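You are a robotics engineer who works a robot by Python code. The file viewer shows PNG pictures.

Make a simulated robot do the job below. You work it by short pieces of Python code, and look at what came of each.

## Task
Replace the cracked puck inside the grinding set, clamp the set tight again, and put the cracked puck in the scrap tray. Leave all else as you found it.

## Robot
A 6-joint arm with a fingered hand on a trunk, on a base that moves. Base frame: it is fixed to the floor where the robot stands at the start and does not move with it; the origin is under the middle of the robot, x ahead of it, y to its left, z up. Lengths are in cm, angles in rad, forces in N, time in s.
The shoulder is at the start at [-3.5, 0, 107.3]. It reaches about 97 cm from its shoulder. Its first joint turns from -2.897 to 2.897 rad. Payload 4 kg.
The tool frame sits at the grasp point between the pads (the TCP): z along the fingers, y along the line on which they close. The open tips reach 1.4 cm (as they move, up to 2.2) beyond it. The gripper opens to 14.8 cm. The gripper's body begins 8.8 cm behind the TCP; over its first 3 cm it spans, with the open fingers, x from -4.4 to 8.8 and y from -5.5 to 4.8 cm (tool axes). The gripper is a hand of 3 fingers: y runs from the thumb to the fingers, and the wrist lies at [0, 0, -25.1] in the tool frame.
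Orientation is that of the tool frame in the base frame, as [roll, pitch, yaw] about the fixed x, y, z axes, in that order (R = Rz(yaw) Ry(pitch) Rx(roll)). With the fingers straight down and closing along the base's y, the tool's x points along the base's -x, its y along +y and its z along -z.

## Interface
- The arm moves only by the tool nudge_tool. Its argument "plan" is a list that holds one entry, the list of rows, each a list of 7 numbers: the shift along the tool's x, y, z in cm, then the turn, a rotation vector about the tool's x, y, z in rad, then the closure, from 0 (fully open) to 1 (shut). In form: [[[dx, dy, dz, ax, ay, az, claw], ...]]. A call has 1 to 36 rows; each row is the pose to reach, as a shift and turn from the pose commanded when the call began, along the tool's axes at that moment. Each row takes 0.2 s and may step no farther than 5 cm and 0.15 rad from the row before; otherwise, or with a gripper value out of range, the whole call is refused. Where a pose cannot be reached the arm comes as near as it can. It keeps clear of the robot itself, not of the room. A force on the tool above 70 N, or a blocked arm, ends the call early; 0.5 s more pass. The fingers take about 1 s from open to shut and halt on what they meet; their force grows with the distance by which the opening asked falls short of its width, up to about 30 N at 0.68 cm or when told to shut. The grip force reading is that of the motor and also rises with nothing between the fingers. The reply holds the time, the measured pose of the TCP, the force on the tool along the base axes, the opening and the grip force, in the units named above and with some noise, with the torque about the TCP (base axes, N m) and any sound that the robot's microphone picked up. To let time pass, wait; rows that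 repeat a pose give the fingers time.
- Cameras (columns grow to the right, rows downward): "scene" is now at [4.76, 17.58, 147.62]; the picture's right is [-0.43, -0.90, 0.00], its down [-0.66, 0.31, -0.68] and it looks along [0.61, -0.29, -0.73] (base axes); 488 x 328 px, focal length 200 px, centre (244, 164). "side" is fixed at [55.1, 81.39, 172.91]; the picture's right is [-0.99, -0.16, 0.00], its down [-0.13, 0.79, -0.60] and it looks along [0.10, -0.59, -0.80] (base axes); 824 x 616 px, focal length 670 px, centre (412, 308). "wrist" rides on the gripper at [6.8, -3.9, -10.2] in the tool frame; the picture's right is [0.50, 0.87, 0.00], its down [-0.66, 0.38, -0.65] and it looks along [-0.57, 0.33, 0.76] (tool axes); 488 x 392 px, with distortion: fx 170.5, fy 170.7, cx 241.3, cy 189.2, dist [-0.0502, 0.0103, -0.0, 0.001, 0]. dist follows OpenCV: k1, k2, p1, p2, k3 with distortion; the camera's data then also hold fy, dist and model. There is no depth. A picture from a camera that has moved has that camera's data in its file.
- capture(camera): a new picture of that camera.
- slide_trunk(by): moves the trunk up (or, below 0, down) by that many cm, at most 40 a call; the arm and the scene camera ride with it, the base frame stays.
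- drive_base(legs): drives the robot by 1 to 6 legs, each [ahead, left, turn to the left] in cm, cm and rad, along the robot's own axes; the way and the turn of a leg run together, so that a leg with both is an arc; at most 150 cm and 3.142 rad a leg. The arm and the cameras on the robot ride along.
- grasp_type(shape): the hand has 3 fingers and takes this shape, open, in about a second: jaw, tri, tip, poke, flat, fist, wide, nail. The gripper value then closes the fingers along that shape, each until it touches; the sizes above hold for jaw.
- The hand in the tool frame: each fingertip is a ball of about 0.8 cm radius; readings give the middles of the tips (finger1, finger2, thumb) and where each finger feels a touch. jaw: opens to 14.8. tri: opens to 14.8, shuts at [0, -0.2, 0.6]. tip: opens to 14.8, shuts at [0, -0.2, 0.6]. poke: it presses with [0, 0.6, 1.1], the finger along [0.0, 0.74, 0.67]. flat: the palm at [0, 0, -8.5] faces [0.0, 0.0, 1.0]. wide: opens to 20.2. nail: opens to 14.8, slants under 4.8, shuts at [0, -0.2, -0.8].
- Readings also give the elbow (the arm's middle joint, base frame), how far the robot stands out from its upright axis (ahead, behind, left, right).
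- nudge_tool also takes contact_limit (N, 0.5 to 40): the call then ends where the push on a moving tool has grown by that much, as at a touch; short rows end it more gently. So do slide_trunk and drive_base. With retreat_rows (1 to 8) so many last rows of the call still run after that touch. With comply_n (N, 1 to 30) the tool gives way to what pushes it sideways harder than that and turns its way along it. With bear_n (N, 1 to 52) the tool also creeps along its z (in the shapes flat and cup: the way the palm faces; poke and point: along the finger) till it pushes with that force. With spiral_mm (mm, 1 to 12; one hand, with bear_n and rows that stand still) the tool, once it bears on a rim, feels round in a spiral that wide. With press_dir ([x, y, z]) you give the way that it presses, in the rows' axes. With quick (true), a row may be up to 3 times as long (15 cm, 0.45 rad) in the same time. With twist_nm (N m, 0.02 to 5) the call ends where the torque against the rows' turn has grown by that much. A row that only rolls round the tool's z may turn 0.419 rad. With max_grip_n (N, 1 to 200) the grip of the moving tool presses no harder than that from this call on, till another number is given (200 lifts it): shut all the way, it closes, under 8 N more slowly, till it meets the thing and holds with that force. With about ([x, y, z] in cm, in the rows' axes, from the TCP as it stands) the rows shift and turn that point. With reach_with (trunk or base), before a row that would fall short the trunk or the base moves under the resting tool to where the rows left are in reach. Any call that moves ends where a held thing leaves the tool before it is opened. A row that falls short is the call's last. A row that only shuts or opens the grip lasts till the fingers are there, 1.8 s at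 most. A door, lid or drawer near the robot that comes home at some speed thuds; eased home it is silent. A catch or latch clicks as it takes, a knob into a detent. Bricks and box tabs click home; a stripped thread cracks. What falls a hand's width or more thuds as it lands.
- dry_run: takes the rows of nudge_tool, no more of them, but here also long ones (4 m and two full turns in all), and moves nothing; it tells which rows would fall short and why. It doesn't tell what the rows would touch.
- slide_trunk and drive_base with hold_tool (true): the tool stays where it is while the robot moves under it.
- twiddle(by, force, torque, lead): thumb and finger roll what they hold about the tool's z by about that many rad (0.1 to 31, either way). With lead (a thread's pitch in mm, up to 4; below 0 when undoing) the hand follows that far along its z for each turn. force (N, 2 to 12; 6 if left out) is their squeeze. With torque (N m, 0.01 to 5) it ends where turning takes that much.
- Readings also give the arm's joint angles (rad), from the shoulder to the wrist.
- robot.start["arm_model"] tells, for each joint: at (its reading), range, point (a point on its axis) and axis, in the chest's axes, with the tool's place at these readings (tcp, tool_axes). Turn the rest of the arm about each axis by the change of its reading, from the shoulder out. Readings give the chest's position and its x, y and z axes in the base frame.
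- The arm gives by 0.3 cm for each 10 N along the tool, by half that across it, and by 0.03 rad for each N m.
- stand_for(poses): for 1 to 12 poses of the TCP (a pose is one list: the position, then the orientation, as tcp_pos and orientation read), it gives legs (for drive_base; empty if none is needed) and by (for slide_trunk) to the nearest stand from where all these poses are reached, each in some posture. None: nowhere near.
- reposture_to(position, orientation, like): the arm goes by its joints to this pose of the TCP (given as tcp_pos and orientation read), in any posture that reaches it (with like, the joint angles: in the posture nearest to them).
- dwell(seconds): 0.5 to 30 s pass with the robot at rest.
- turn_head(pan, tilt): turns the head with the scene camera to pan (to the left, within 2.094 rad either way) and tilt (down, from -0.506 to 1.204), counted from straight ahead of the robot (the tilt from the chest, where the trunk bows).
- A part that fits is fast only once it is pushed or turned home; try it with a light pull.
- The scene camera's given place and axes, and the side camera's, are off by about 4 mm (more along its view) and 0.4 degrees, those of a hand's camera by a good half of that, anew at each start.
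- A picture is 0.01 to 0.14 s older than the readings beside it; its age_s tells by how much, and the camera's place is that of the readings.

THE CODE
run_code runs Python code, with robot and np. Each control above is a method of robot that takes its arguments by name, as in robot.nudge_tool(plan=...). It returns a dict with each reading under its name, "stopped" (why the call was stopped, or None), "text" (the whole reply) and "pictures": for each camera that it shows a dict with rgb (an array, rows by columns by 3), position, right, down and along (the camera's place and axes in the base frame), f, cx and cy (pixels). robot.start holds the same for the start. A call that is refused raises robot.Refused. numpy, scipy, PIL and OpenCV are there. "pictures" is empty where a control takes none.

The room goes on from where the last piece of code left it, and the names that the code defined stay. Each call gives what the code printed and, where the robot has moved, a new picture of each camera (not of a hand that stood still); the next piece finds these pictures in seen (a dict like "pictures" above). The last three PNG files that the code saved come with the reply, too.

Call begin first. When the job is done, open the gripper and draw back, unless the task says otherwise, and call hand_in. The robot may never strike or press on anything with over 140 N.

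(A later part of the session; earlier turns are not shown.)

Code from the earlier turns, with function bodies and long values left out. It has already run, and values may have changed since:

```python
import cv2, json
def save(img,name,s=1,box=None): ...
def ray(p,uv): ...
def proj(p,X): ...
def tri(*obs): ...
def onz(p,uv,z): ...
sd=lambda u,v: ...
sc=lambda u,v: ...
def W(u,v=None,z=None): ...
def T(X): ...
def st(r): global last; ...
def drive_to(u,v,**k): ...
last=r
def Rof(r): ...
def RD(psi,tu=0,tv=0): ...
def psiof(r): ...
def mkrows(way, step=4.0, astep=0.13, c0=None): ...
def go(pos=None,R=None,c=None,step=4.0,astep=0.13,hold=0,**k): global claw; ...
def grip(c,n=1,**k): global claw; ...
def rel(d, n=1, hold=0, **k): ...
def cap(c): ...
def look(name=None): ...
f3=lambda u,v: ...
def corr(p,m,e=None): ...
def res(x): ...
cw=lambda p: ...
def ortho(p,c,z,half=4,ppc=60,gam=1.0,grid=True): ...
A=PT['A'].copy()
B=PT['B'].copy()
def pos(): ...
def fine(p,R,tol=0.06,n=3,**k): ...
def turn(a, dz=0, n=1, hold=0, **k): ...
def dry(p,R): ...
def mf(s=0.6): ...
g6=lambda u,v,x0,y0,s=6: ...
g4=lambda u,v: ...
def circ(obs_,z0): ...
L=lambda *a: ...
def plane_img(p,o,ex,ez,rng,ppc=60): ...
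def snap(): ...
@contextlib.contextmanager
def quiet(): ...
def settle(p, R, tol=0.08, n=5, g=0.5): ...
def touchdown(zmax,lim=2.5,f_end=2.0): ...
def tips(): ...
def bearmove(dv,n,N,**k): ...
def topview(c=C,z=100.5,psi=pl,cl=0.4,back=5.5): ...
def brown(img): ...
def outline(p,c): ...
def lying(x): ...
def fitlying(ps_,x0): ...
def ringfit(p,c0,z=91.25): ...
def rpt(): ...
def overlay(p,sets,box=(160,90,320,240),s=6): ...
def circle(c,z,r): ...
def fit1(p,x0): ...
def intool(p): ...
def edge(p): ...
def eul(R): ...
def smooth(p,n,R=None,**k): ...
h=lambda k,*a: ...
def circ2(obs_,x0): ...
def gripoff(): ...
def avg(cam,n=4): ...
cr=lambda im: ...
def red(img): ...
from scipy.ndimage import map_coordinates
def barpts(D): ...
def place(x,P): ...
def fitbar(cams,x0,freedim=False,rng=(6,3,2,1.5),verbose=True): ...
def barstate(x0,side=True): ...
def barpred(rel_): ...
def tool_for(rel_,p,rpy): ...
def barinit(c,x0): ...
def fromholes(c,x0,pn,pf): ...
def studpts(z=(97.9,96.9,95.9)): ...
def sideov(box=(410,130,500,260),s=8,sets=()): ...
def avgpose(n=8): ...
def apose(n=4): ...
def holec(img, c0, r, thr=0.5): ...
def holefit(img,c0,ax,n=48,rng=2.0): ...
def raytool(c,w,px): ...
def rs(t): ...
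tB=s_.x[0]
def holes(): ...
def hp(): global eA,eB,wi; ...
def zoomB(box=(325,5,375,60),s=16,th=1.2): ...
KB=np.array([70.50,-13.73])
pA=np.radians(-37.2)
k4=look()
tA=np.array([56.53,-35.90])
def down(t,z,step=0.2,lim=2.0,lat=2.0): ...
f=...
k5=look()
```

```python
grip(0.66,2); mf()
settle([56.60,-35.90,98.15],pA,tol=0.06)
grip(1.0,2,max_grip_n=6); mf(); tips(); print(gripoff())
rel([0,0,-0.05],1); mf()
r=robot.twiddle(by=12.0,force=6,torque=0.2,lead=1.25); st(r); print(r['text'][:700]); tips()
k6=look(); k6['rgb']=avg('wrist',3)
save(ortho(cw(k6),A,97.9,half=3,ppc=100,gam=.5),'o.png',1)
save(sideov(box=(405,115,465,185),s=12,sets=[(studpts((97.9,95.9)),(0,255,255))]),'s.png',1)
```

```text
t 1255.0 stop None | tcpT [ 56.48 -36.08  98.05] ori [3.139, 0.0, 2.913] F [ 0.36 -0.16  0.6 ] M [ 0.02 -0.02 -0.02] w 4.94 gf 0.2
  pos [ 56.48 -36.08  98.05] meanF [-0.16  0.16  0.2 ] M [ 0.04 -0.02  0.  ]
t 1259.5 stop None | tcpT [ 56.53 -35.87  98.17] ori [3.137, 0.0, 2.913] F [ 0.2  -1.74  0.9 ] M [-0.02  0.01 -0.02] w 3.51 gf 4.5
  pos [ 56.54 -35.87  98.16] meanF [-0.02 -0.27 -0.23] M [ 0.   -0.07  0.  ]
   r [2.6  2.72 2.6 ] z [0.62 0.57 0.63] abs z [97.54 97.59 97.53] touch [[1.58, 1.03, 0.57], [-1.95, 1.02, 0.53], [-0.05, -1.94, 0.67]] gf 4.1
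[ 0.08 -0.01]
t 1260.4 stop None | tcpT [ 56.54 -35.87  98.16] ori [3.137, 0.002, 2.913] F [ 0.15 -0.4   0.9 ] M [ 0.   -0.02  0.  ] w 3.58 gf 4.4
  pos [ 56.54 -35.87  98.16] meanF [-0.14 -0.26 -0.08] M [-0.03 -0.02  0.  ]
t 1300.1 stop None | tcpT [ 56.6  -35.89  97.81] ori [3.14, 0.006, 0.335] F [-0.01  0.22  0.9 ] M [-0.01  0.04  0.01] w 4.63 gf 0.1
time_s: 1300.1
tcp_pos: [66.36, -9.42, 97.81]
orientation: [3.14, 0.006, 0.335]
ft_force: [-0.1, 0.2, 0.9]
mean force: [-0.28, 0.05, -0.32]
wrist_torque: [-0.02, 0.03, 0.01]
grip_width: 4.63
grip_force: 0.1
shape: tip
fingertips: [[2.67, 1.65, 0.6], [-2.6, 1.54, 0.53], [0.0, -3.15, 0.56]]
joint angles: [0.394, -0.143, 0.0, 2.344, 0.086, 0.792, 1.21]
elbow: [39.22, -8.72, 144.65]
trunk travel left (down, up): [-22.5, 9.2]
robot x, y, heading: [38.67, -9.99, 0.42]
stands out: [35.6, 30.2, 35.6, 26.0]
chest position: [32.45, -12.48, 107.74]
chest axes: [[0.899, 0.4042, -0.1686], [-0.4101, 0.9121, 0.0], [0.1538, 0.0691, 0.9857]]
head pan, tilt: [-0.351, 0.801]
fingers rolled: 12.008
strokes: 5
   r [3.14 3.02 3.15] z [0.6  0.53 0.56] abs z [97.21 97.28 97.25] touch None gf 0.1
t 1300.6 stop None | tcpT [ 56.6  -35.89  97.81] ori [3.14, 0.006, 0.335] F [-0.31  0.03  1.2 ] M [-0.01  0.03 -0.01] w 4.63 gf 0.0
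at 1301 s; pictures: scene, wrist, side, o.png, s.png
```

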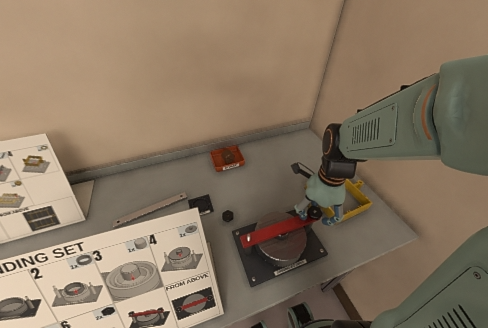

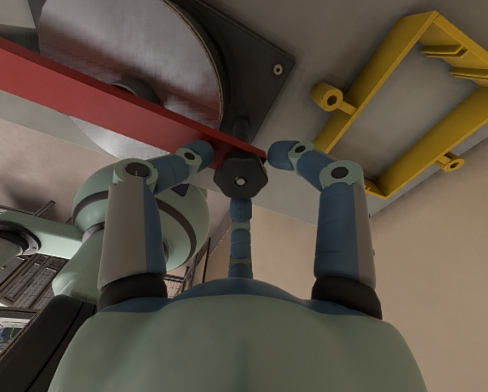

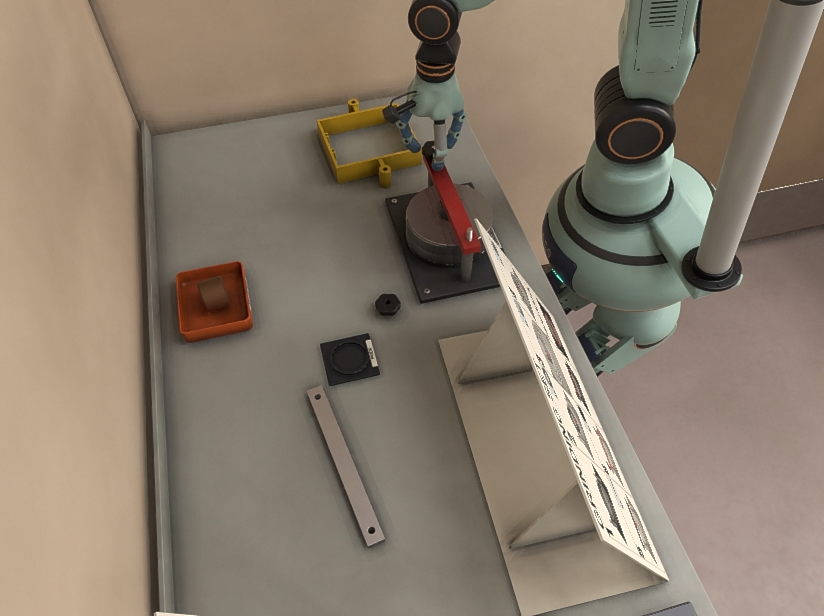

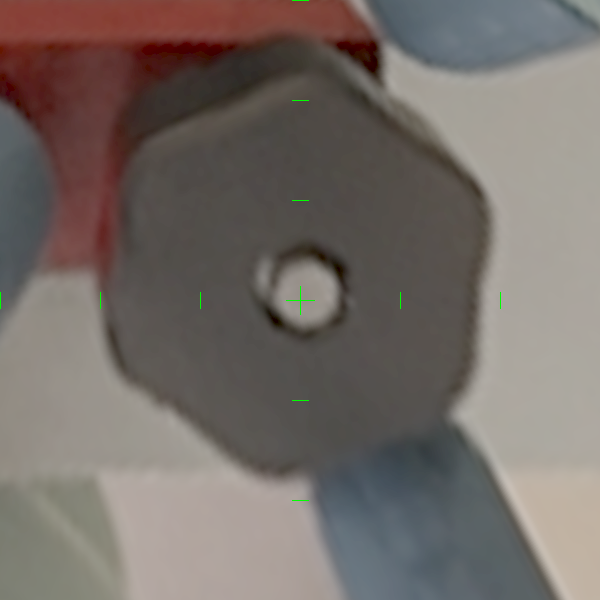

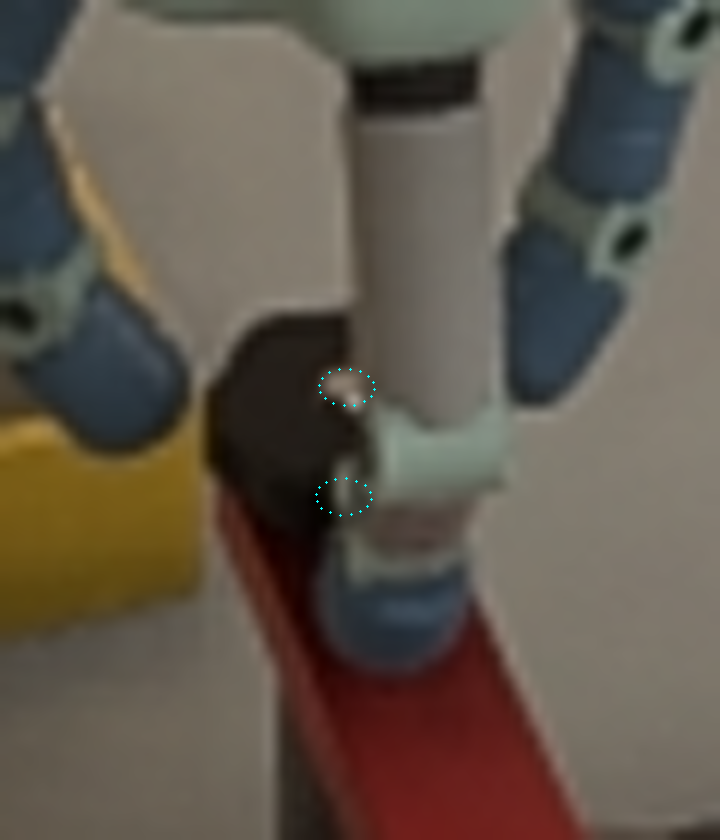

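```python
claw=0.62; grip(0.62,2)
smooth(pos()+[0,0,5.5],10)
go([62,-33,103.5],np.radians(-100)); pB=np.radians(-17)
go([KB[0]+1,KB[1]-4,103],pB)
go([*KB,91.5],pB); settle([*KB,91.0],pB)
k1=look()
save(ortho(cw(k1),KB,86.8,half=3,ppc=100,gam=.5),'o.png',1)
save(sideov(box=(405,115,495,265),s=6),'s.png',1)
```

```text
t 1301.6 stop None | tcpT [ 56.6  -35.89  97.81] ori [3.14, 0.006, 0.335] F [0.13 1.26 0.1 ] M [-0.01 -0.   -0.03] w 5.44 gf 0.1
t 1303.9 stop None | tcpT [ 56.63 -35.87 103.18] ori [3.14, 0.006, 0.335] F [0.58 0.07 0.1 ] M [ 0.02  0.   -0.02] w 5.44 gf 0.1
t 1306.7 stop None | tcpT [ 61.95 -33.13 103.52] ori [-3.14, 0.004, 1.817] F [-0.93 -0.13  0.6 ] M [ 0.   -0.02  0.  ] w 5.44 gf 0.1
t 1309.6 stop None | tcpT [ 71.74 -17.47 102.96] ori [3.14, -0.003, -3.016] F [-0.43 -1.45 -0.2 ] M [ 0.03 -0.03 -0.01] w 5.44 gf 0.0
t 1310.9 stop None | tcpT [ 70.31 -13.76  91.74] ori [3.141, 0.006, -3.009] F [ 0.14 -0.17  0.3 ] M [ 0.03 -0.    0.02] w 5.46 gf 0.0
t 1313.4 stop None | tcpT [ 70.45 -13.75  91.03] ori [-3.141, 0.006, -3.017] F [-0.14  0.17  0.2 ] M [ 0.01 -0.02  0.02] w 5.46 gf 0.1
at 1313 s; pictures: scene, wrist, side, o.png, s.png
```

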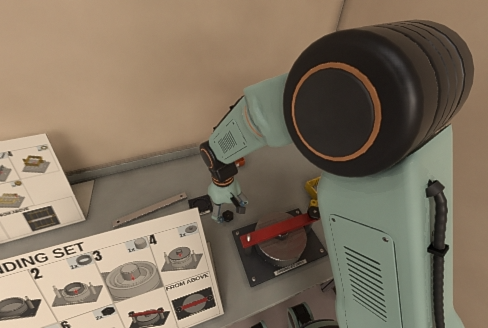

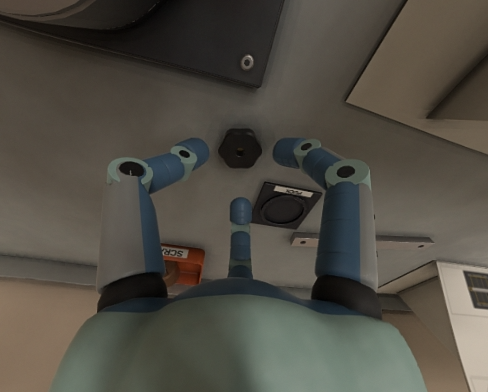

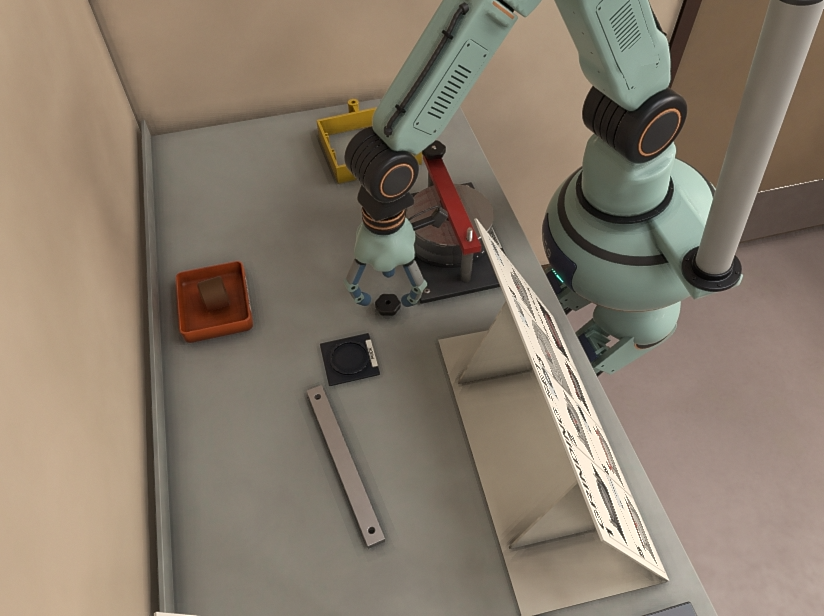

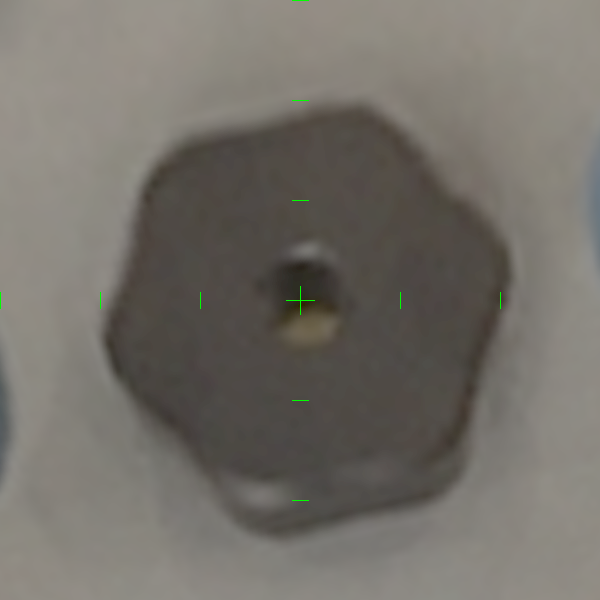

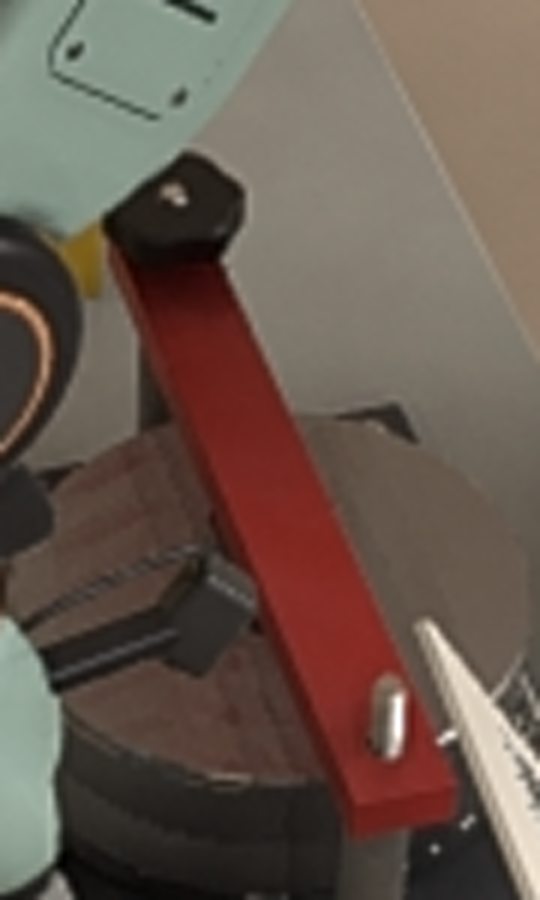

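```python
KB=np.array([70.50,-13.82])
r=smooth([*KB,86.95],14,pB,contact_limit=8); print(settle([*KB,86.82],pB,tol=0.06)); mf()
grip(1.0,2,max_grip_n=7); mf(); grip(1.0,2,max_grip_n=9); tips(); print(gripoff())
smooth(pos()+[0.3,0,2],8); tips(); print(gripoff())
smooth([70.5,-16,102.5],22,pB)
tB=B-gripoff()*0.7+[-0.03,-0.07]
smooth([*tB,102.5],22,pB)
smooth([*tB,100.8],8,pB); print(settle([*tB,100.8],pB)); mf(); tips(); print(gripoff())
k4=look(); k4['rgb']=avg('wrist',3)
save(np.hstack([ortho(cw(k4),B,z,half=3,ppc=100,gam=.5) for z in (pos()[2]+.0,95.9)]),'o.png',1)
save(sideov(box=(440,195,500,265),s=12,sets=[(studpts((100.8,97.9,95.9)),(0,255,255))]),'s.png',1)
```

```text
t 1316.4 stop None | tcpT [ 70.63 -13.68  86.96] ori [-3.141, -0.003, -3.01] F [ 0.06  0.63 -0.2 ] M [-0.02  0.01  0.03] w 5.46 gf 0.0
[ 70.6  -13.7   86.94]
  pos [ 70.6  -13.7   86.94] meanF [0.27 0.08 0.11] M [-0.03  0.   -0.01]
t 1321.0 stop None | tcpT [ 70.54 -13.67  86.9 ] ori [-3.141, 0.0, -3.02] F [ 0.19 -0.31  1.1 ] M [-0.   -0.01 -0.01] w 3.4 gf 6.8
  pos [ 70.54 -13.68  86.9 ] meanF [0.18 0.06 0.17] M [ 0.01 -0.02  0.01]
t 1322.2 stop None | tcpT [ 70.54 -13.68  86.88] ori [-3.141, -0.002, -3.02] F [ 0.88  0.48 -0.5 ] M [ 0.02  0.02 -0.01] w 3.54 gf 9.0
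   r [2.63 2.64 2.39] z [0.68 0.6  0.6 ] abs z [86.2  86.28 86.28] touch [[1.87, 1.11, 0.56], [-1.65, 1.27, 0.6], [-0.12, -1.88, 0.56]] gf 9.0
[0.05 0.15]
t 1324.0 stop None | tcpT [ 70.83 -13.7   88.67] ori [-3.141, -0.002, -3.02] F [-0.8  -0.08  0.  ] M [-0.03 -0.01  0.01] w 3.56 gf 9.0
   r [2.63 2.64 2.39] z [0.68 0.6  0.6 ] abs z [87.99 88.07 88.07] touch [[1.75, 1.12, 0.61], [-1.67, 1.18, 0.57], [-0.25, -1.86, 0.6]] gf 9.0
[0.05 0.15]
t 1328.7 stop None | tcpT [ 70.49 -16.07 102.55] ori [3.14, 0.0, -3.009] F [-0.81  0.15 -1.2 ] M [-0.03  0.03 -0.01] w 3.53 gf 9.1
Traceback (most recent call last):
  File "code112", line 6, in <module>
    tB=B-gripoff()*0.7+[-0.03,-0.07]
       ~^~~~~~~~~~~~~~
ValueError: operands could not be broadcast together with shapes (3,) (2,)
at 1329 s; pictures: scene, wrist, side
```

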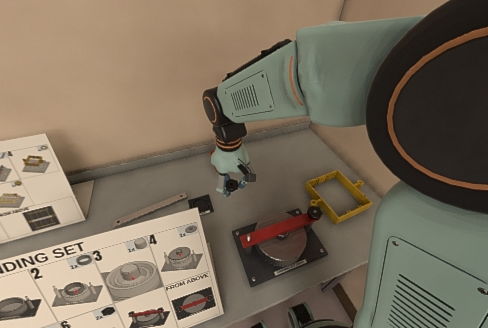

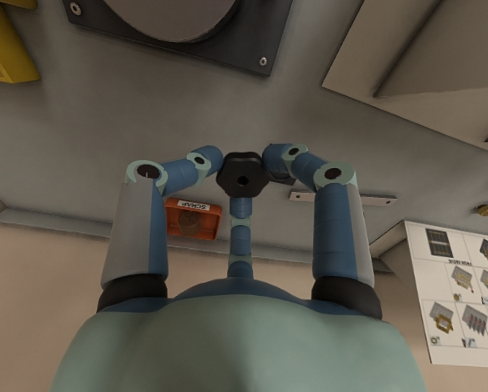

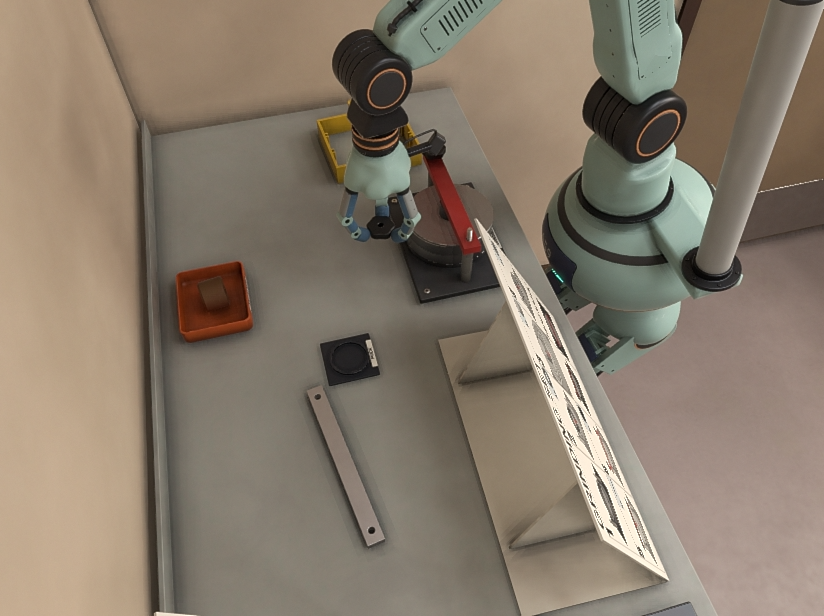

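```python
tB=B[:2]+np.array([-0.1,-0.15])
smooth([*tB,102.5],22,pB)
smooth([*tB,100.8],8,pB); print(settle([*tB,100.8],pB)); mf(); tips(); print(gripoff())
k4=look(); k4['rgb']=avg('wrist',3)
save(np.hstack([ortho(cw(k4),B,z,half=3,ppc=100,gam=.5) for z in (pos()[2]-.08,95.9)]),'o.png',1)
save(sideov(box=(440,195,500,265),s=12,sets=[(studpts((100.7,97.9,95.9)),(0,255,255))]),'s.png',1)
```

```text
t 1333.4 stop None | tcpT [ 56.49 -15.93 102.51] ori [3.14, 0.0, -3.009] F [-0.81  0.15  0.3 ] M [ 0.03 -0.   -0.01] w 3.5 gf 8.4
t 1335.1 stop None | tcpT [ 56.58 -16.14 100.77] ori [3.141, 0.0, -3.02] F [ 0.54 -1.23  0.  ] M [ 0.03  0.01 -0.01] w 3.5 gf 9.4
[ 56.62 -16.15 100.75]
  pos [ 56.62 -16.15 100.75] meanF [-0.01 -0.22  0.1 ] M [-0.02 -0.01 -0.03]
   r [2.72 2.69 2.39] z [0.67 0.63 0.6 ] abs z [100.08 100.12 100.15] touch [[1.83, 1.17, 0.59], [-1.76, 1.19, 0.6], [-0.11, -1.82, 0.66]] gf 9.0
[0.04 0.21]
t 1339.0 stop None | tcpT [ 56.62 -16.15 100.76] ori [3.141, -0.001, -3.011] F [0.68 0.79 0.5 ] M [0.01 0.03 0.  ] w 3.47 gf 9.2
at 1339 s; pictures: scene, wrist, side, o.png, s.png
```

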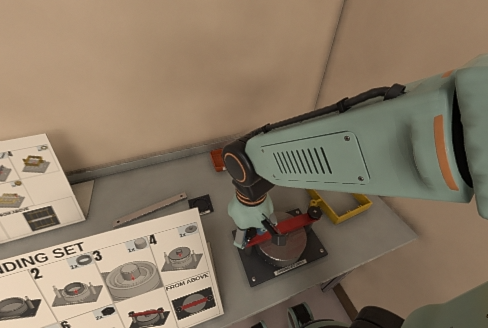

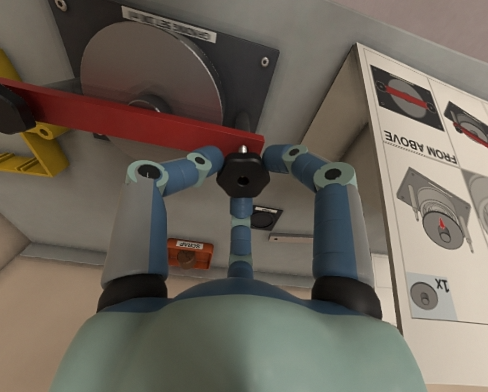

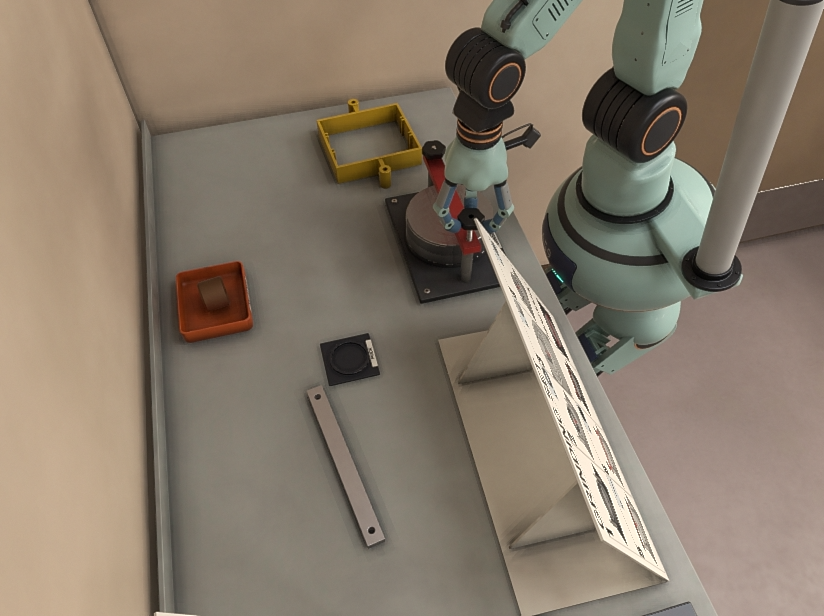

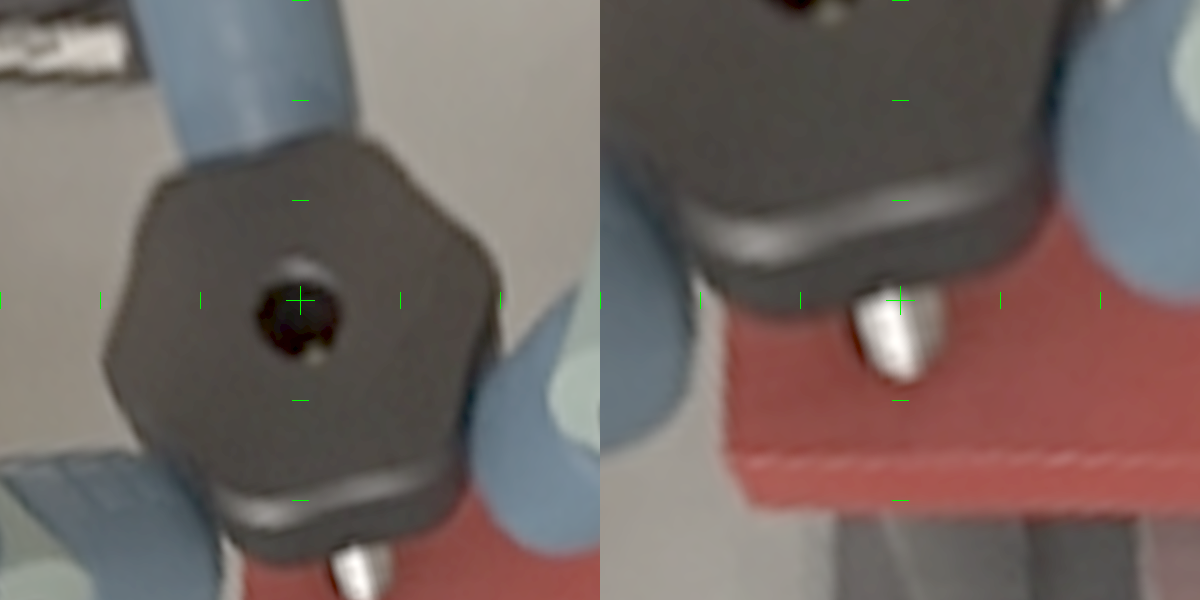

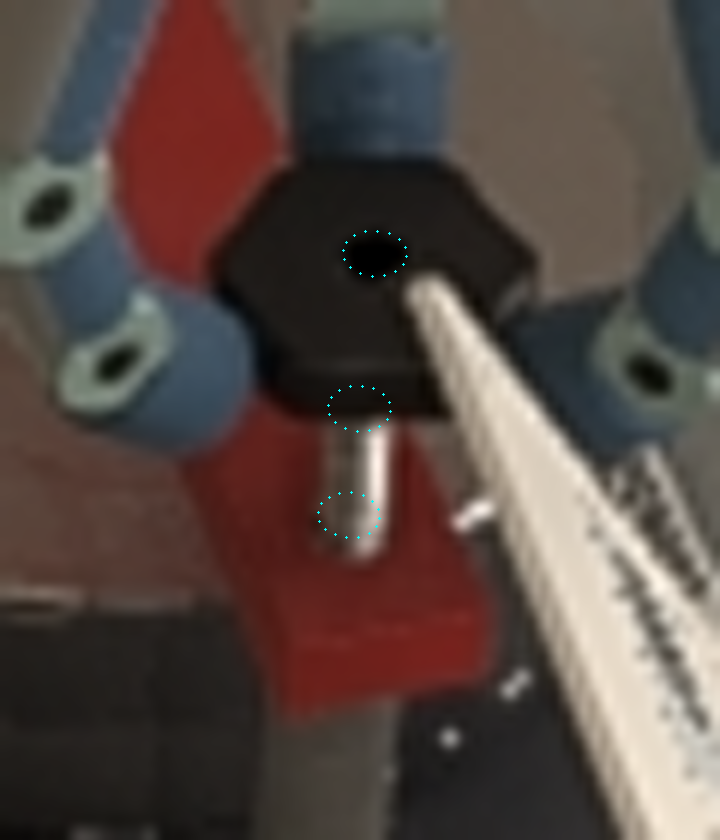

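```python
f=down(np.array([56.58,-16.12]),99.9)
for i in range(22):
    d=np.clip(f[:2]*0.035,-.1,.1)*(np.hypot(*f[:2])>0.7)
    dz=(-0.15 if pos()[2]>98.5 else -0.08) if (f[2]<1.5 and np.hypot(*f[:2])<2) else (0.03 if f[2]>2.5 else 0)
    with quiet(): rel([*d,dz],2)
    f=mf()
    if f[2]>5 or (f[2]>1.2 and pos()[2]<98.5): break
tips();print(gripoff())
k5=look(); k5['rgb']=avg('wrist',3)
save(ortho(cw(k5),B,pos()[2]-.08,half=3,ppc=100,gam=.5),'o.png',1)
save(sideov(box=(440,195,500,265),s=12,sets=[(studpts((97.9,95.9)),(0,255,255))]),'s.png',1)
```

```text
pos [ 56.57 -16.04 100.57] meanF [ 0.44  0.2  -0.42] M [-0.   -0.03  0.01]
  pos [ 56.52 -16.08 100.32] meanF [ 0.27  0.45 -0.26] M [-0.04 -0.01  0.02]
  pos [ 56.56 -15.98 100.21] meanF [ 0.08 -0.26 -0.6 ] M [-0.01 -0.02 -0.01]
  pos [ 56.48 -16.12  99.87] meanF [ 0.06  0.07 -0.59] M [-0.02 -0.    0.02]
  pos [ 56.56 -16.17  99.83] meanF [-0.08 -0.08 -0.49] M [ 0.02  0.   -0.02]
  pos [ 56.59 -16.04  99.67] meanF [ 0.06 -0.63 -0.09] M [ 0.    0.   -0.04]
  pos [ 56.62 -16.13  99.59] meanF [ 0.03 -0.24 -0.07] M [-0.03  0.03 -0.02]
  pos [ 56.63 -16.15  99.28] meanF [-0.14 -0.02 -0.15] M [ 0.    0.01 -0.02]
  pos [ 56.62 -16.16  99.27] meanF [-0.14  0.04 -0.78] M [-0.01  0.   -0.01]
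  pos [ 56.56 -16.19  99.02] meanF [-0.27 -0.06 -0.52] M [0.01 0.02 0.  ]
  pos [ 56.52 -16.    98.95] meanF [-0.04 -0.01 -0.28] M [-0.01 -0.   -0.03]
  pos [ 56.47 -16.    98.81] meanF [ 0.09  0.12 -0.28] M [ 0.02  0.01 -0.01]
  pos [ 56.52 -16.    98.71] meanF [ 0.72 -0.72 -0.48] M [-0.   -0.01 -0.02]
  pos [ 56.63 -16.07  98.47] meanF [ 0.28 -0.17 -0.43] M [0.02 0.01 0.04]
  pos [ 56.55 -16.01  98.35] meanF [ 0.02 -0.29 -0.44] M [ 0.02 -0.02 -0.02]
  pos [ 56.61 -16.16  98.18] meanF [-0.11 -0.03 -0.4 ] M [ 0.02  0.   -0.02]
  pos [ 56.66 -16.21  98.29] meanF [-1.46  0.85 -0.51] M [ 0.02  0.01 -0.01]
  pos [ 56.53 -16.03  98.11] meanF [-1.37  0.44 -0.59] M [-0.01  0.02 -0.01]
  pos [ 56.52 -16.01  98.1 ] meanF [-0.46 -0.76 -0.57] M [-0.03  0.01  0.02]
  pos [ 56.48 -16.05  98.06] meanF [0.53 1.4  2.58] M [-0.04  0.01 -0.02]
   r [2.67 2.65 2.45] z [0.51 0.5  0.57] abs z [97.55 97.56 97.49] touch [[1.79, 1.17, 0.46], [-1.66, 1.19, 0.47], [-0.08, -1.81, 0.58]] gf 9.1
[0.03 0.14]
t 1363.7 stop None | tcpT [ 56.48 -16.05  98.06] ori [3.139, -0.001, -3.011] F [-0.13  0.93  2.9 ] M [-0.   -0.01  0.02] w 3.6 gf 9.0
at 1364 s; pictures: scene, wrist, side, o.png, s.png
```

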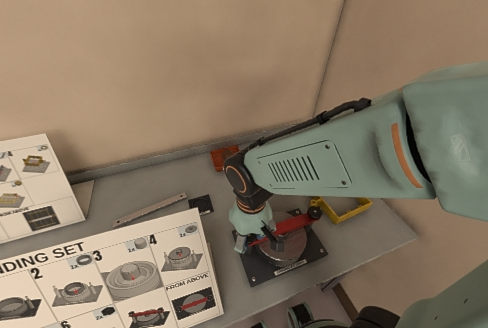

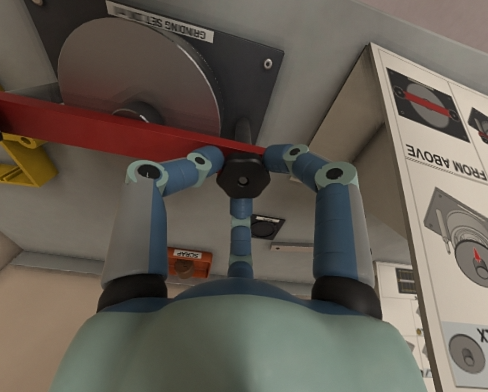

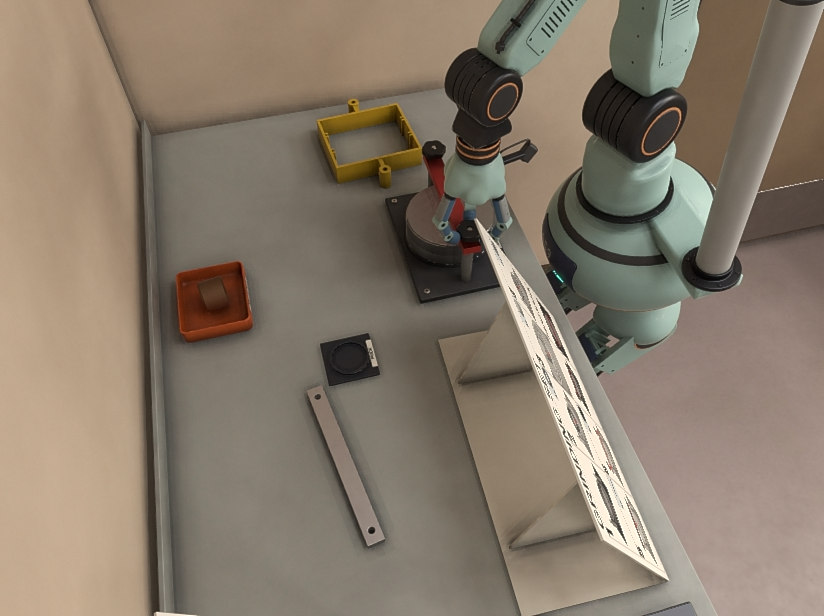

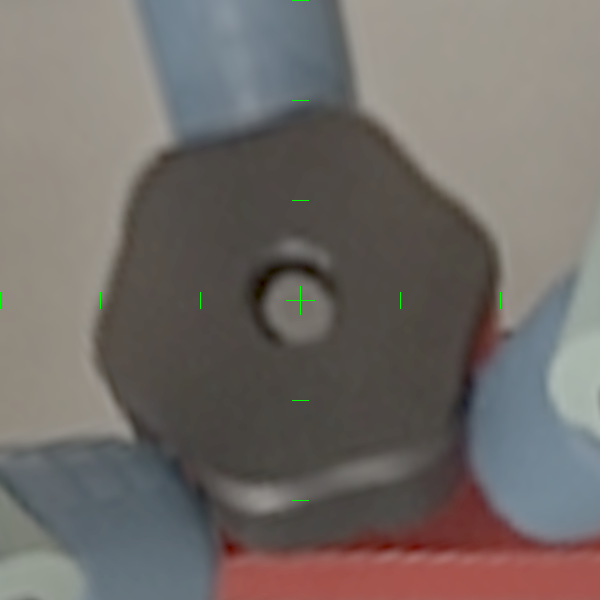

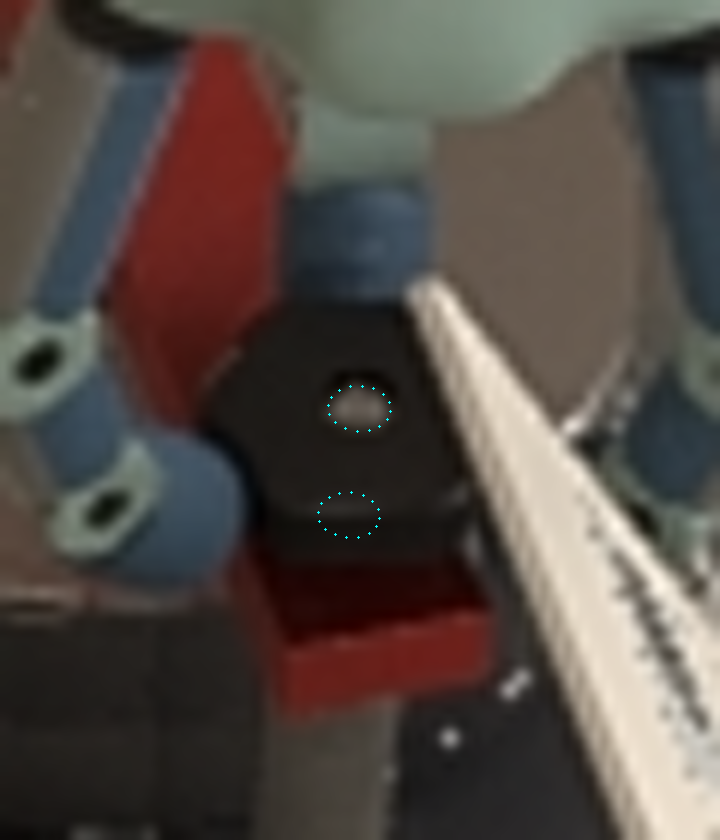

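```python
def psi(): 
    x=T(Rof(last)[:,0]);return np.arctan2(-x[1],-x[0])
def rollto(p1,step=0.3):
    a=(p1-psi()+np.pi)%(2*np.pi)-np.pi
    return turn(a,n=max(1,int(np.ceil(abs(a)/step))),hold=1)
def stroke(cen,z,p0,ang=2.094,N=6,tw=0.15,push=0.0,rate=0.15,verbose=True):
    with quiet():
        grip(0.63,2); rollto(p0); settle([*cen,z],p0,tol=0.1,n=2)
        grip(1.0,2,max_grip_n=N); g=gripoff()
        if push: rel([0,0,-push],1)
        f0=mf(0.5);m0=T(last['wrist_torque'])[2];a0=psi()
        r=turn(-ang,dz=-0.125*ang/(2*np.pi),n=int(np.ceil(ang/rate)),twist_nm=tw)
        f=mf(0.5);m=T(last['wrist_torque'])[2]
    print('t %.0f turned %.0f psi %.0f pos'%(last['time_s'],np.degrees((a0-psi())%(2*np.pi)),np.degrees(psi())),pos(),'off',g,'F0',f0,'F',f,'Mz %.2f %.2f'%(m0,m),'w',last['grip_width'],'gf',last['grip_force'],r['stopped'],[l for l in r['text'].split('\n') if 'sound' in l or 'heard' in l])
    return r,g
print(np.degrees(psi()))
cB=np.array([56.58,-15.93]); z=98.1
r=turn(-1.047,dz=-0.02,n=8,twist_nm=0.15); mf()
for i in range(5):
    r,g=stroke(cB,z,np.radians(43),push=0.06 if i<2 else 0); z-=0.042
    if r['stopped']: break
k5=look(); k5['rgb']=avg('wrist',3)
save(ortho(cw(k5),B,97.9,half=3,ppc=100,gam=.5),'o.png',1)
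save(sideov(box=(440,195,500,265),s=12,sets=[(studpts((97.9,95.9)),(0,255,255))]),'s.png',1)
```

```text
-16.817592113890875
t 1365.7 stop None | tcpT [ 56.51 -16.01  98.05] ori [-3.14, 0.0, 2.23] F [-1.46  2.85  3.2 ] M [-0.    0.02  0.03] w 3.73 gf 9.0
  pos [ 56.51 -16.01  98.05] meanF [-1.31  3.39  2.52] M [0.08 0.03 0.07]
t 1378 turned 120 psi -77 pos [ 56.53 -15.94  97.91] off [-0.07  0.23] F0 [ 1.2  -3.53  1.69] F [-2.28  4.38  1.03] Mz -0.08 0.04 w 3.63 gf 6.2 None []
t 1389 turned 120 psi -77 pos [ 56.61 -15.87  98.11] off [0.08 0.04] F0 [0.32 1.64 0.13] F [0.17 1.14 0.79] Mz -0.02 0.03 w 3.78 gf 4.4 None []
t 1398 turned 120 psi -78 pos [ 56.52 -15.8   97.96] off [-0.09  0.19] F0 [ 1.43 -1.36  0.23] F [-2.39  1.32 -0.09] Mz -0.01 0.03 w 3.49 gf 5.9 None []
t 1407 turned 120 psi -77 pos [ 56.56 -15.75  97.97] off [-0.01  0.08] F0 [-0.03 -0.51 -0.46] F [ 0.05 -0.56 -0.5 ] Mz 0.03 0.03 w 3.65 gf 5.6 None []
t 1416 turned 120 psi -77 pos [ 56.6  -15.98  97.91] off [-0.07  0.07] F0 [ 0.35  0.05 -0.21] F [ 0.37 -0.88 -0.17] Mz 0.00 0.02 w 3.64 gf 5.9 None []
t 1416.8 stop None | tcpT [ 56.6  -15.98  97.92] ori [3.14, 0.002, 2.218] F [-0.51  0.56  0.8 ] M [-0.04 -0.    0.05] w 3.64 gf 6.0
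at 1417 s; pictures: scene, wrist, side, o.png, s.png
```

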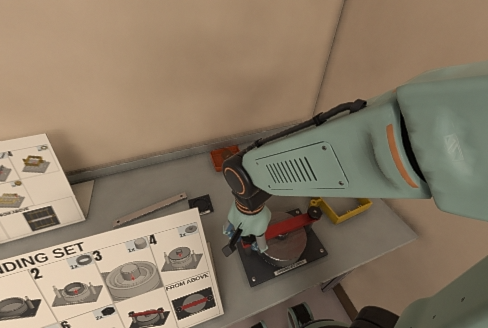

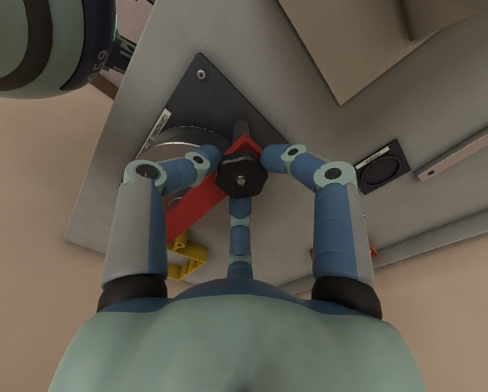

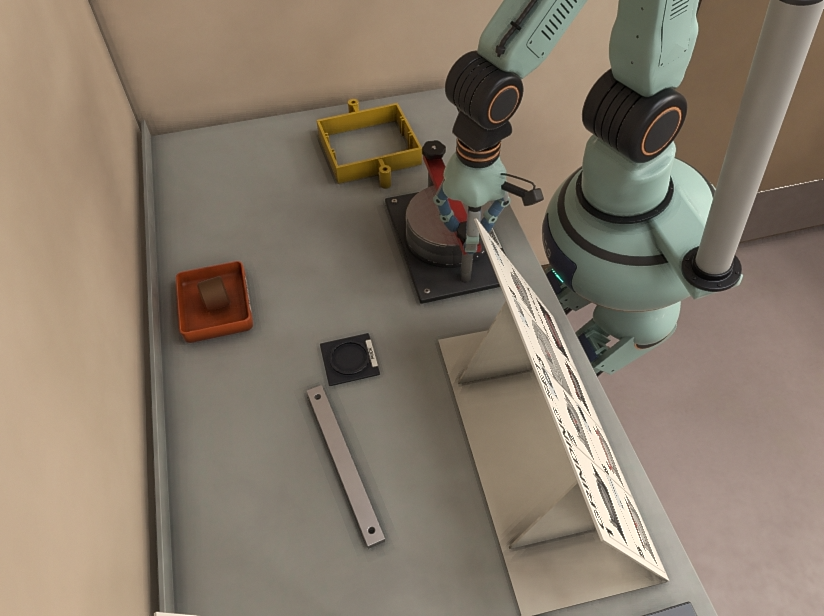

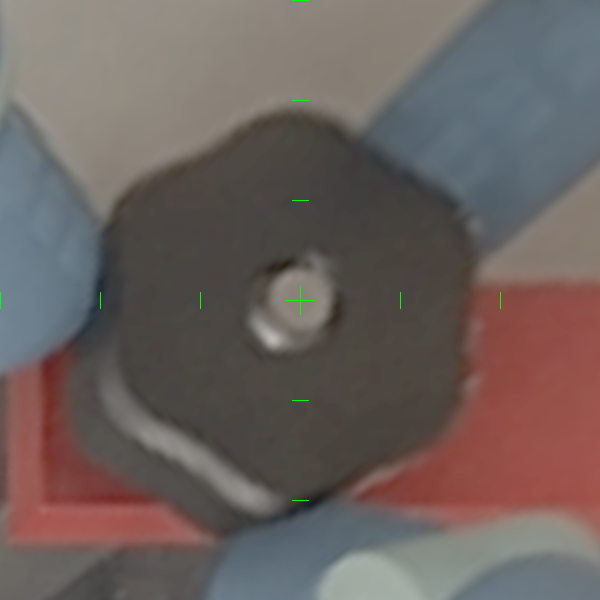

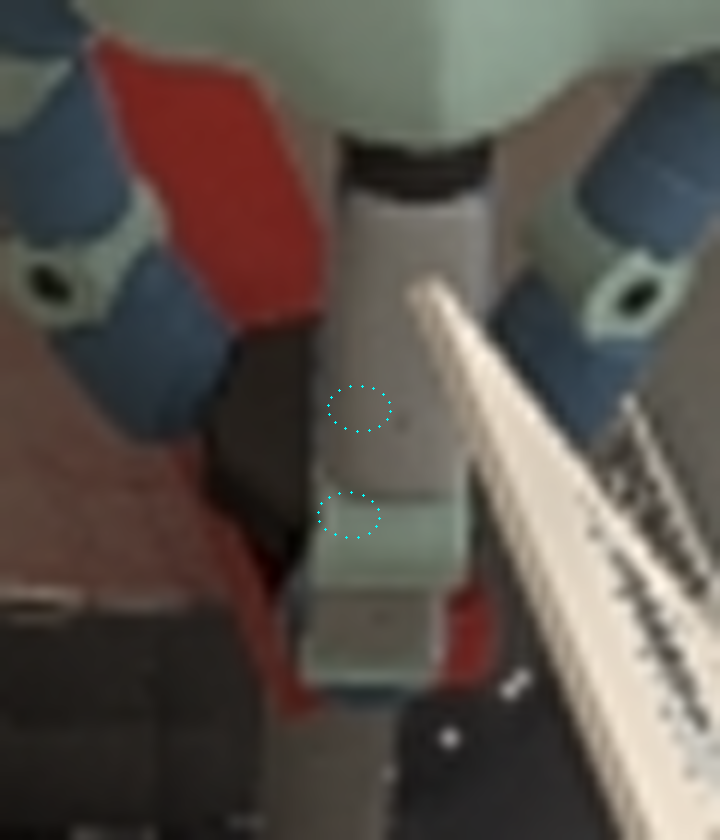

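```python
def knobfit(w,cen,z):
    im=ortho(cw(w),cen,z,half=3,ppc=40,gam=.5,grid=False).astype('f4')
    kn=im[105:135,80:100].reshape(-1,3).mean(0)
    d=cv2.GaussianBlur(np.clip(np.linalg.norm(im-kn,axis=2),0,45),(0,0),1.0)
    th=np.radians(np.arange(0,360,3));best=(-1e9,)
    cam=T(w['position'])[:2]-cen[:2];wt=(np.cos(th-np.arctan2(cam[1],cam[0]))<0.45)
    th=th[wt]
    for du in np.arange(-.4,.41,.05):
        for dv in np.arange(-.4,.41,.05):
            a=np.radians(np.arange(0,60,1.5))[:,None]
            r=1.87+0.115*np.cos(6*(th[None]-a))
            f=lambda r:map_coordinates(d,[(3-du-r*np.cos(th))*40-.5,(3-dv-r*np.sin(th))*40-.5],order=1)
            s=(f(r+.07)-f(r-.07)).mean(1);k=s.argmax()
            if s[k]>best[0]:best=(s[k],du,dv,np.degrees(a[k,0]))
    return best   # score, du, dv, lobe angle; psi for flats = lobe angle mod 60
print(knobfit(k5,B,97.8), knobfit(k1,KB,86.8))
z=97.85
def nearest(a,t): return a+60*np.round((t-a)/60)
for i in range(7):
    with quiet(): grip(0.63,2); w=look()
    kf=knobfit(w,B,z-.05); p0=nearest(kf[3],30); print('knob',np.round(kf,2),'p0',p0)
    ang=np.radians(min(120,p0+77))
    r,g=stroke(np.array([56.58,-15.87]),z,np.radians(p0),ang=ang,N=8,tw=0.12); z=max(97.7,z-0.04)
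    if r['stopped']: break
k5=look(); k5['rgb']=avg('wrist',3); print(knobfit(k5,B,z))
save(ortho(cw(k5),B,97.7,half=3,ppc=100,gam=.5),'o.png',1)
save(sideov(box=(440,195,500,265),s=12,sets=[(studpts((97.9,95.9)),(0,255,255))]),'s.png',1)
```

```text
(np.float32(25.57052), np.float64(-1.1102230246251565e-16), np.float64(-1.1102230246251565e-16), np.float64(57.00000000000001)) (np.float32(25.361635), np.float64(-1.1102230246251565e-16), np.float64(0.04999999999999988), np.float64(43.5))
knob [26.88 -0.1  -0.   57.  ] p0 57.00000000000001
t 1428 turned 120 psi -63 pos [ 56.62 -15.8   97.74] off [ 0.1  -0.12] F0 [0.02 0.5  0.21] F [1.92 2.43 2.21] Mz -0.04 0.05 w 3.64 gf 8.1 None []
knob [25.22 -0.1  -0.    0.  ] p0 0.0
t 1437 turned 77 psi -77 pos [ 56.63 -15.85  97.76] off [-0.02 -0.11] F0 [ 0.51 -0.32 -0.07] F [0.61 0.09 0.04] Mz 0.03 0.04 w 3.64 gf 5.5 None []
knob [24.86 -0.   -0.   42.  ] p0 42.0
t 1448 turned 119 psi -77 pos [ 56.71 -15.82  97.77] off [ 0.12 -0.12] F0 [ 0.25  0.22 -0.07] F [3.55 0.95 0.18] Mz -0.02 0.01 w 3.75 gf 7.6 None []
knob [24.76 -0.05  0.05 43.5 ] p0 43.5
t 1459 turned 120 psi -77 pos [ 56.57 -15.87  97.73] off [ 0.05 -0.06] F0 [-0.35  0.15  0.06] F [ 2.42 -1.42  0.03] Mz -0.03 0.07 w 3.86 gf 8.4 None []
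knob [25.66 -0.2   0.05 46.5 ] p0 46.5
t 1469 turned 61 psi -15 pos [ 56.66 -16.15  97.62] off [-0.11  0.03] F0 [ 2.05 -1.7  -0.32] F [-0.55 -0.74  0.1 ] Mz -0.04 0.05 w 3.48 gf 8.0 stopped in row 8: the torque grew by the amount asked; the commanded pose is now the measured one []
t 1469.2 stop None | tcpT [ 56.66 -16.15  97.62] ori [-3.139, 0.001, -2.975] F [-1.14 -0.58 -0.6 ] M [-0.02 -0.    0.09] w 3.48 gf 8.1
(np.float32(27.511684), np.float64(-0.35000000000000003), np.float64(-0.10000000000000009), np.float64(52.50000000000001))
at 1469 s; pictures: scene, wrist, side, o.png, s.png
```

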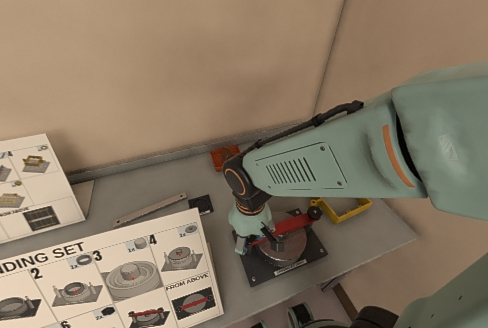

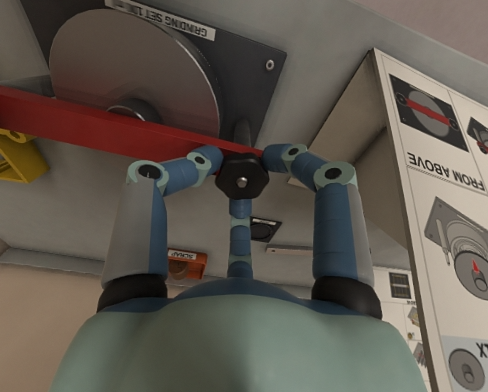

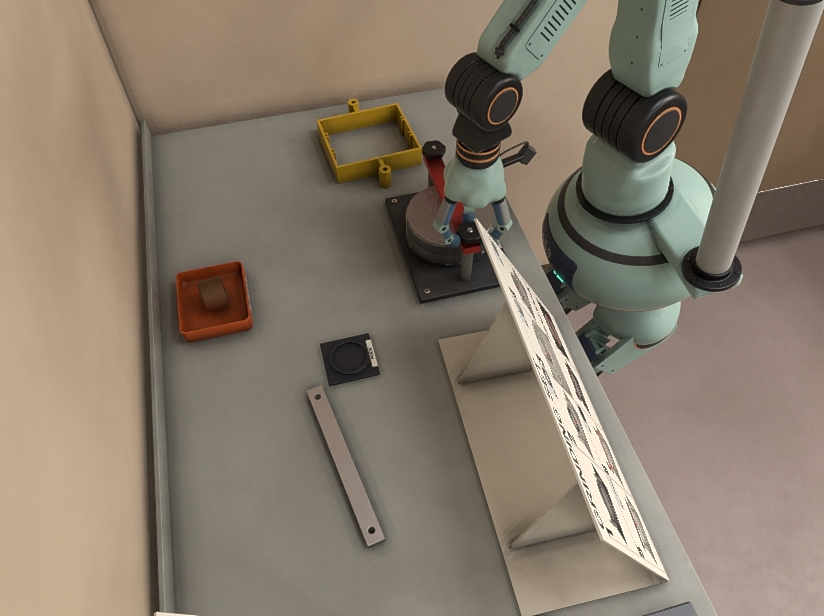

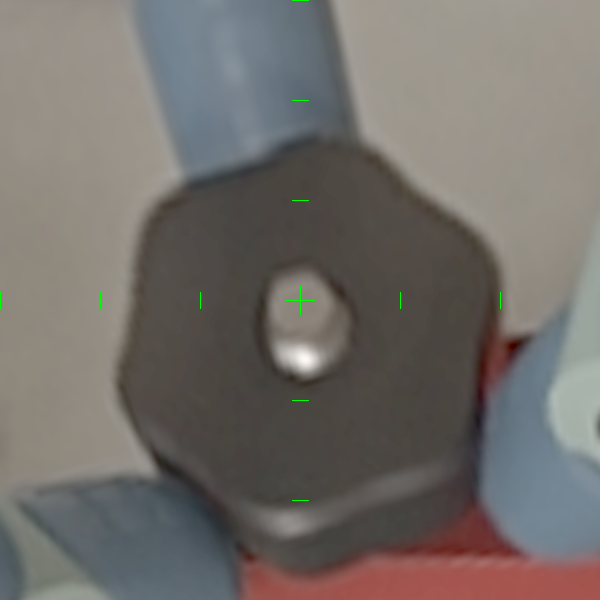

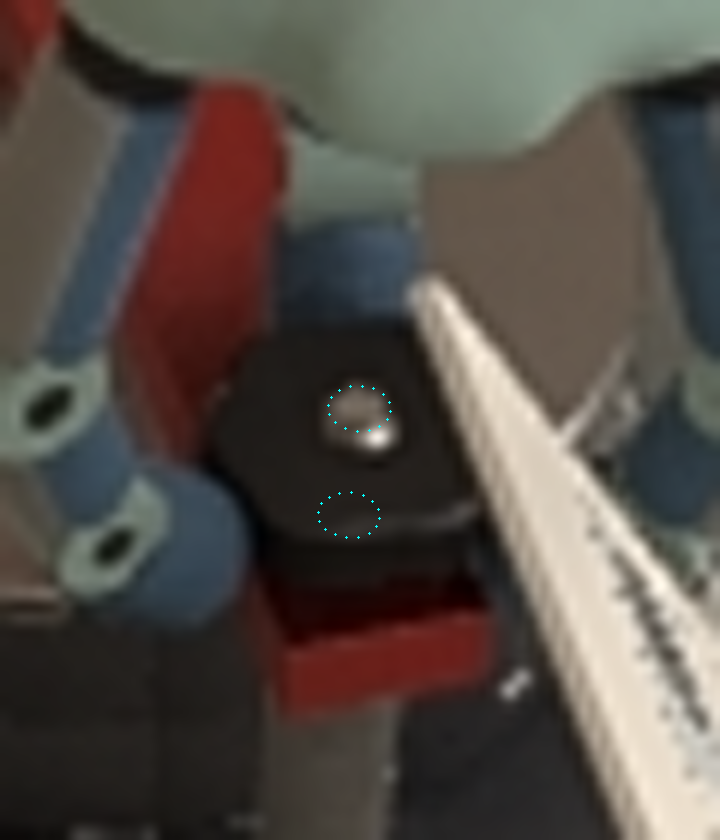

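```python
def mz(n=4):
    M=[];F=[]
    for i in range(n):
        r=robot.nudge_tool(plan=[[[0,0,0,0,0,0,float(claw)]]]);M.append(T(r['wrist_torque']));F.append(T(r['ft_force']))
        s=[l for l in r['text'].split('\n') if 'sound' in l.lower()]
        if s: print(s)
    globals()['last']=r
    return np.mean(M,0)[2],np.mean(F,0)
def probe(cen,z,p0,N=15,step=6,n=15,lim=0.15):
    with quiet():
        grip(0.63,2); rollto(np.radians(p0)); settle([*cen,z],np.radians(p0),tol=0.08,n=4)
        grip(1.0,2,max_grip_n=N); grip(1.0,2)
    print('grip',pos(),gripoff(),last['grip_force'],mz())
    return more(step,n,lim)
def more(step,n,lim):
    for i in range(n):
        with quiet(): r=turn(-np.radians(step),n=max(1,int(np.ceil(step/4))))
        s=[l for l in r['text'].split('\n') if 'sound' in l.lower()]
        m,F=mz();print('psi %.1f Mz %.3f'%(np.degrees(psi()),m),F,'w',last['grip_width'],'gf',last['grip_force'],s)
        if m>lim: break
    return m
with quiet(): grip(0.63,2); w=look()
kf=knobfit(w,B,97.55); print(np.round(kf,2))
probe(np.array([56.58,-15.88]),97.65,nearest(kf[3],30),step=8,n=14,lim=0.15)
k5=look(); print(knobfit(k5,B,97.55))
save(ortho(cw(k5),B,97.55,half=3,ppc=100,gam=.5),'o.png',1)
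```

```text
[28.27 -0.15 -0.05 52.5 ]
grip [ 56.57 -15.79  97.54] [-0.01  0.01] 10.4 (np.float64(0.04), array([-0.3 ,  0.6 , -0.08]))
psi 44.9 Mz 0.133 [ 0.85 -0.06 -0.25] w 3.87 gf 15.1 []
psi 36.8 Mz 0.210 [-0.3   0.06 -0.3 ] w 3.91 gf 15.1 []
t 1482.7 stop None | tcpT [ 56.54 -15.89  97.52] ori [3.139, -0.001, -2.075] F [-0.05  0.13 -0.1 ] M [ 0.01 -0.03  0.2 ] w 3.91 gf 14.9
(np.float32(23.151203), np.float64(0.1499999999999998), np.float64(0.1499999999999998), np.float64(45.0))
at 1483 s; pictures: scene, wrist, side, o.png
```

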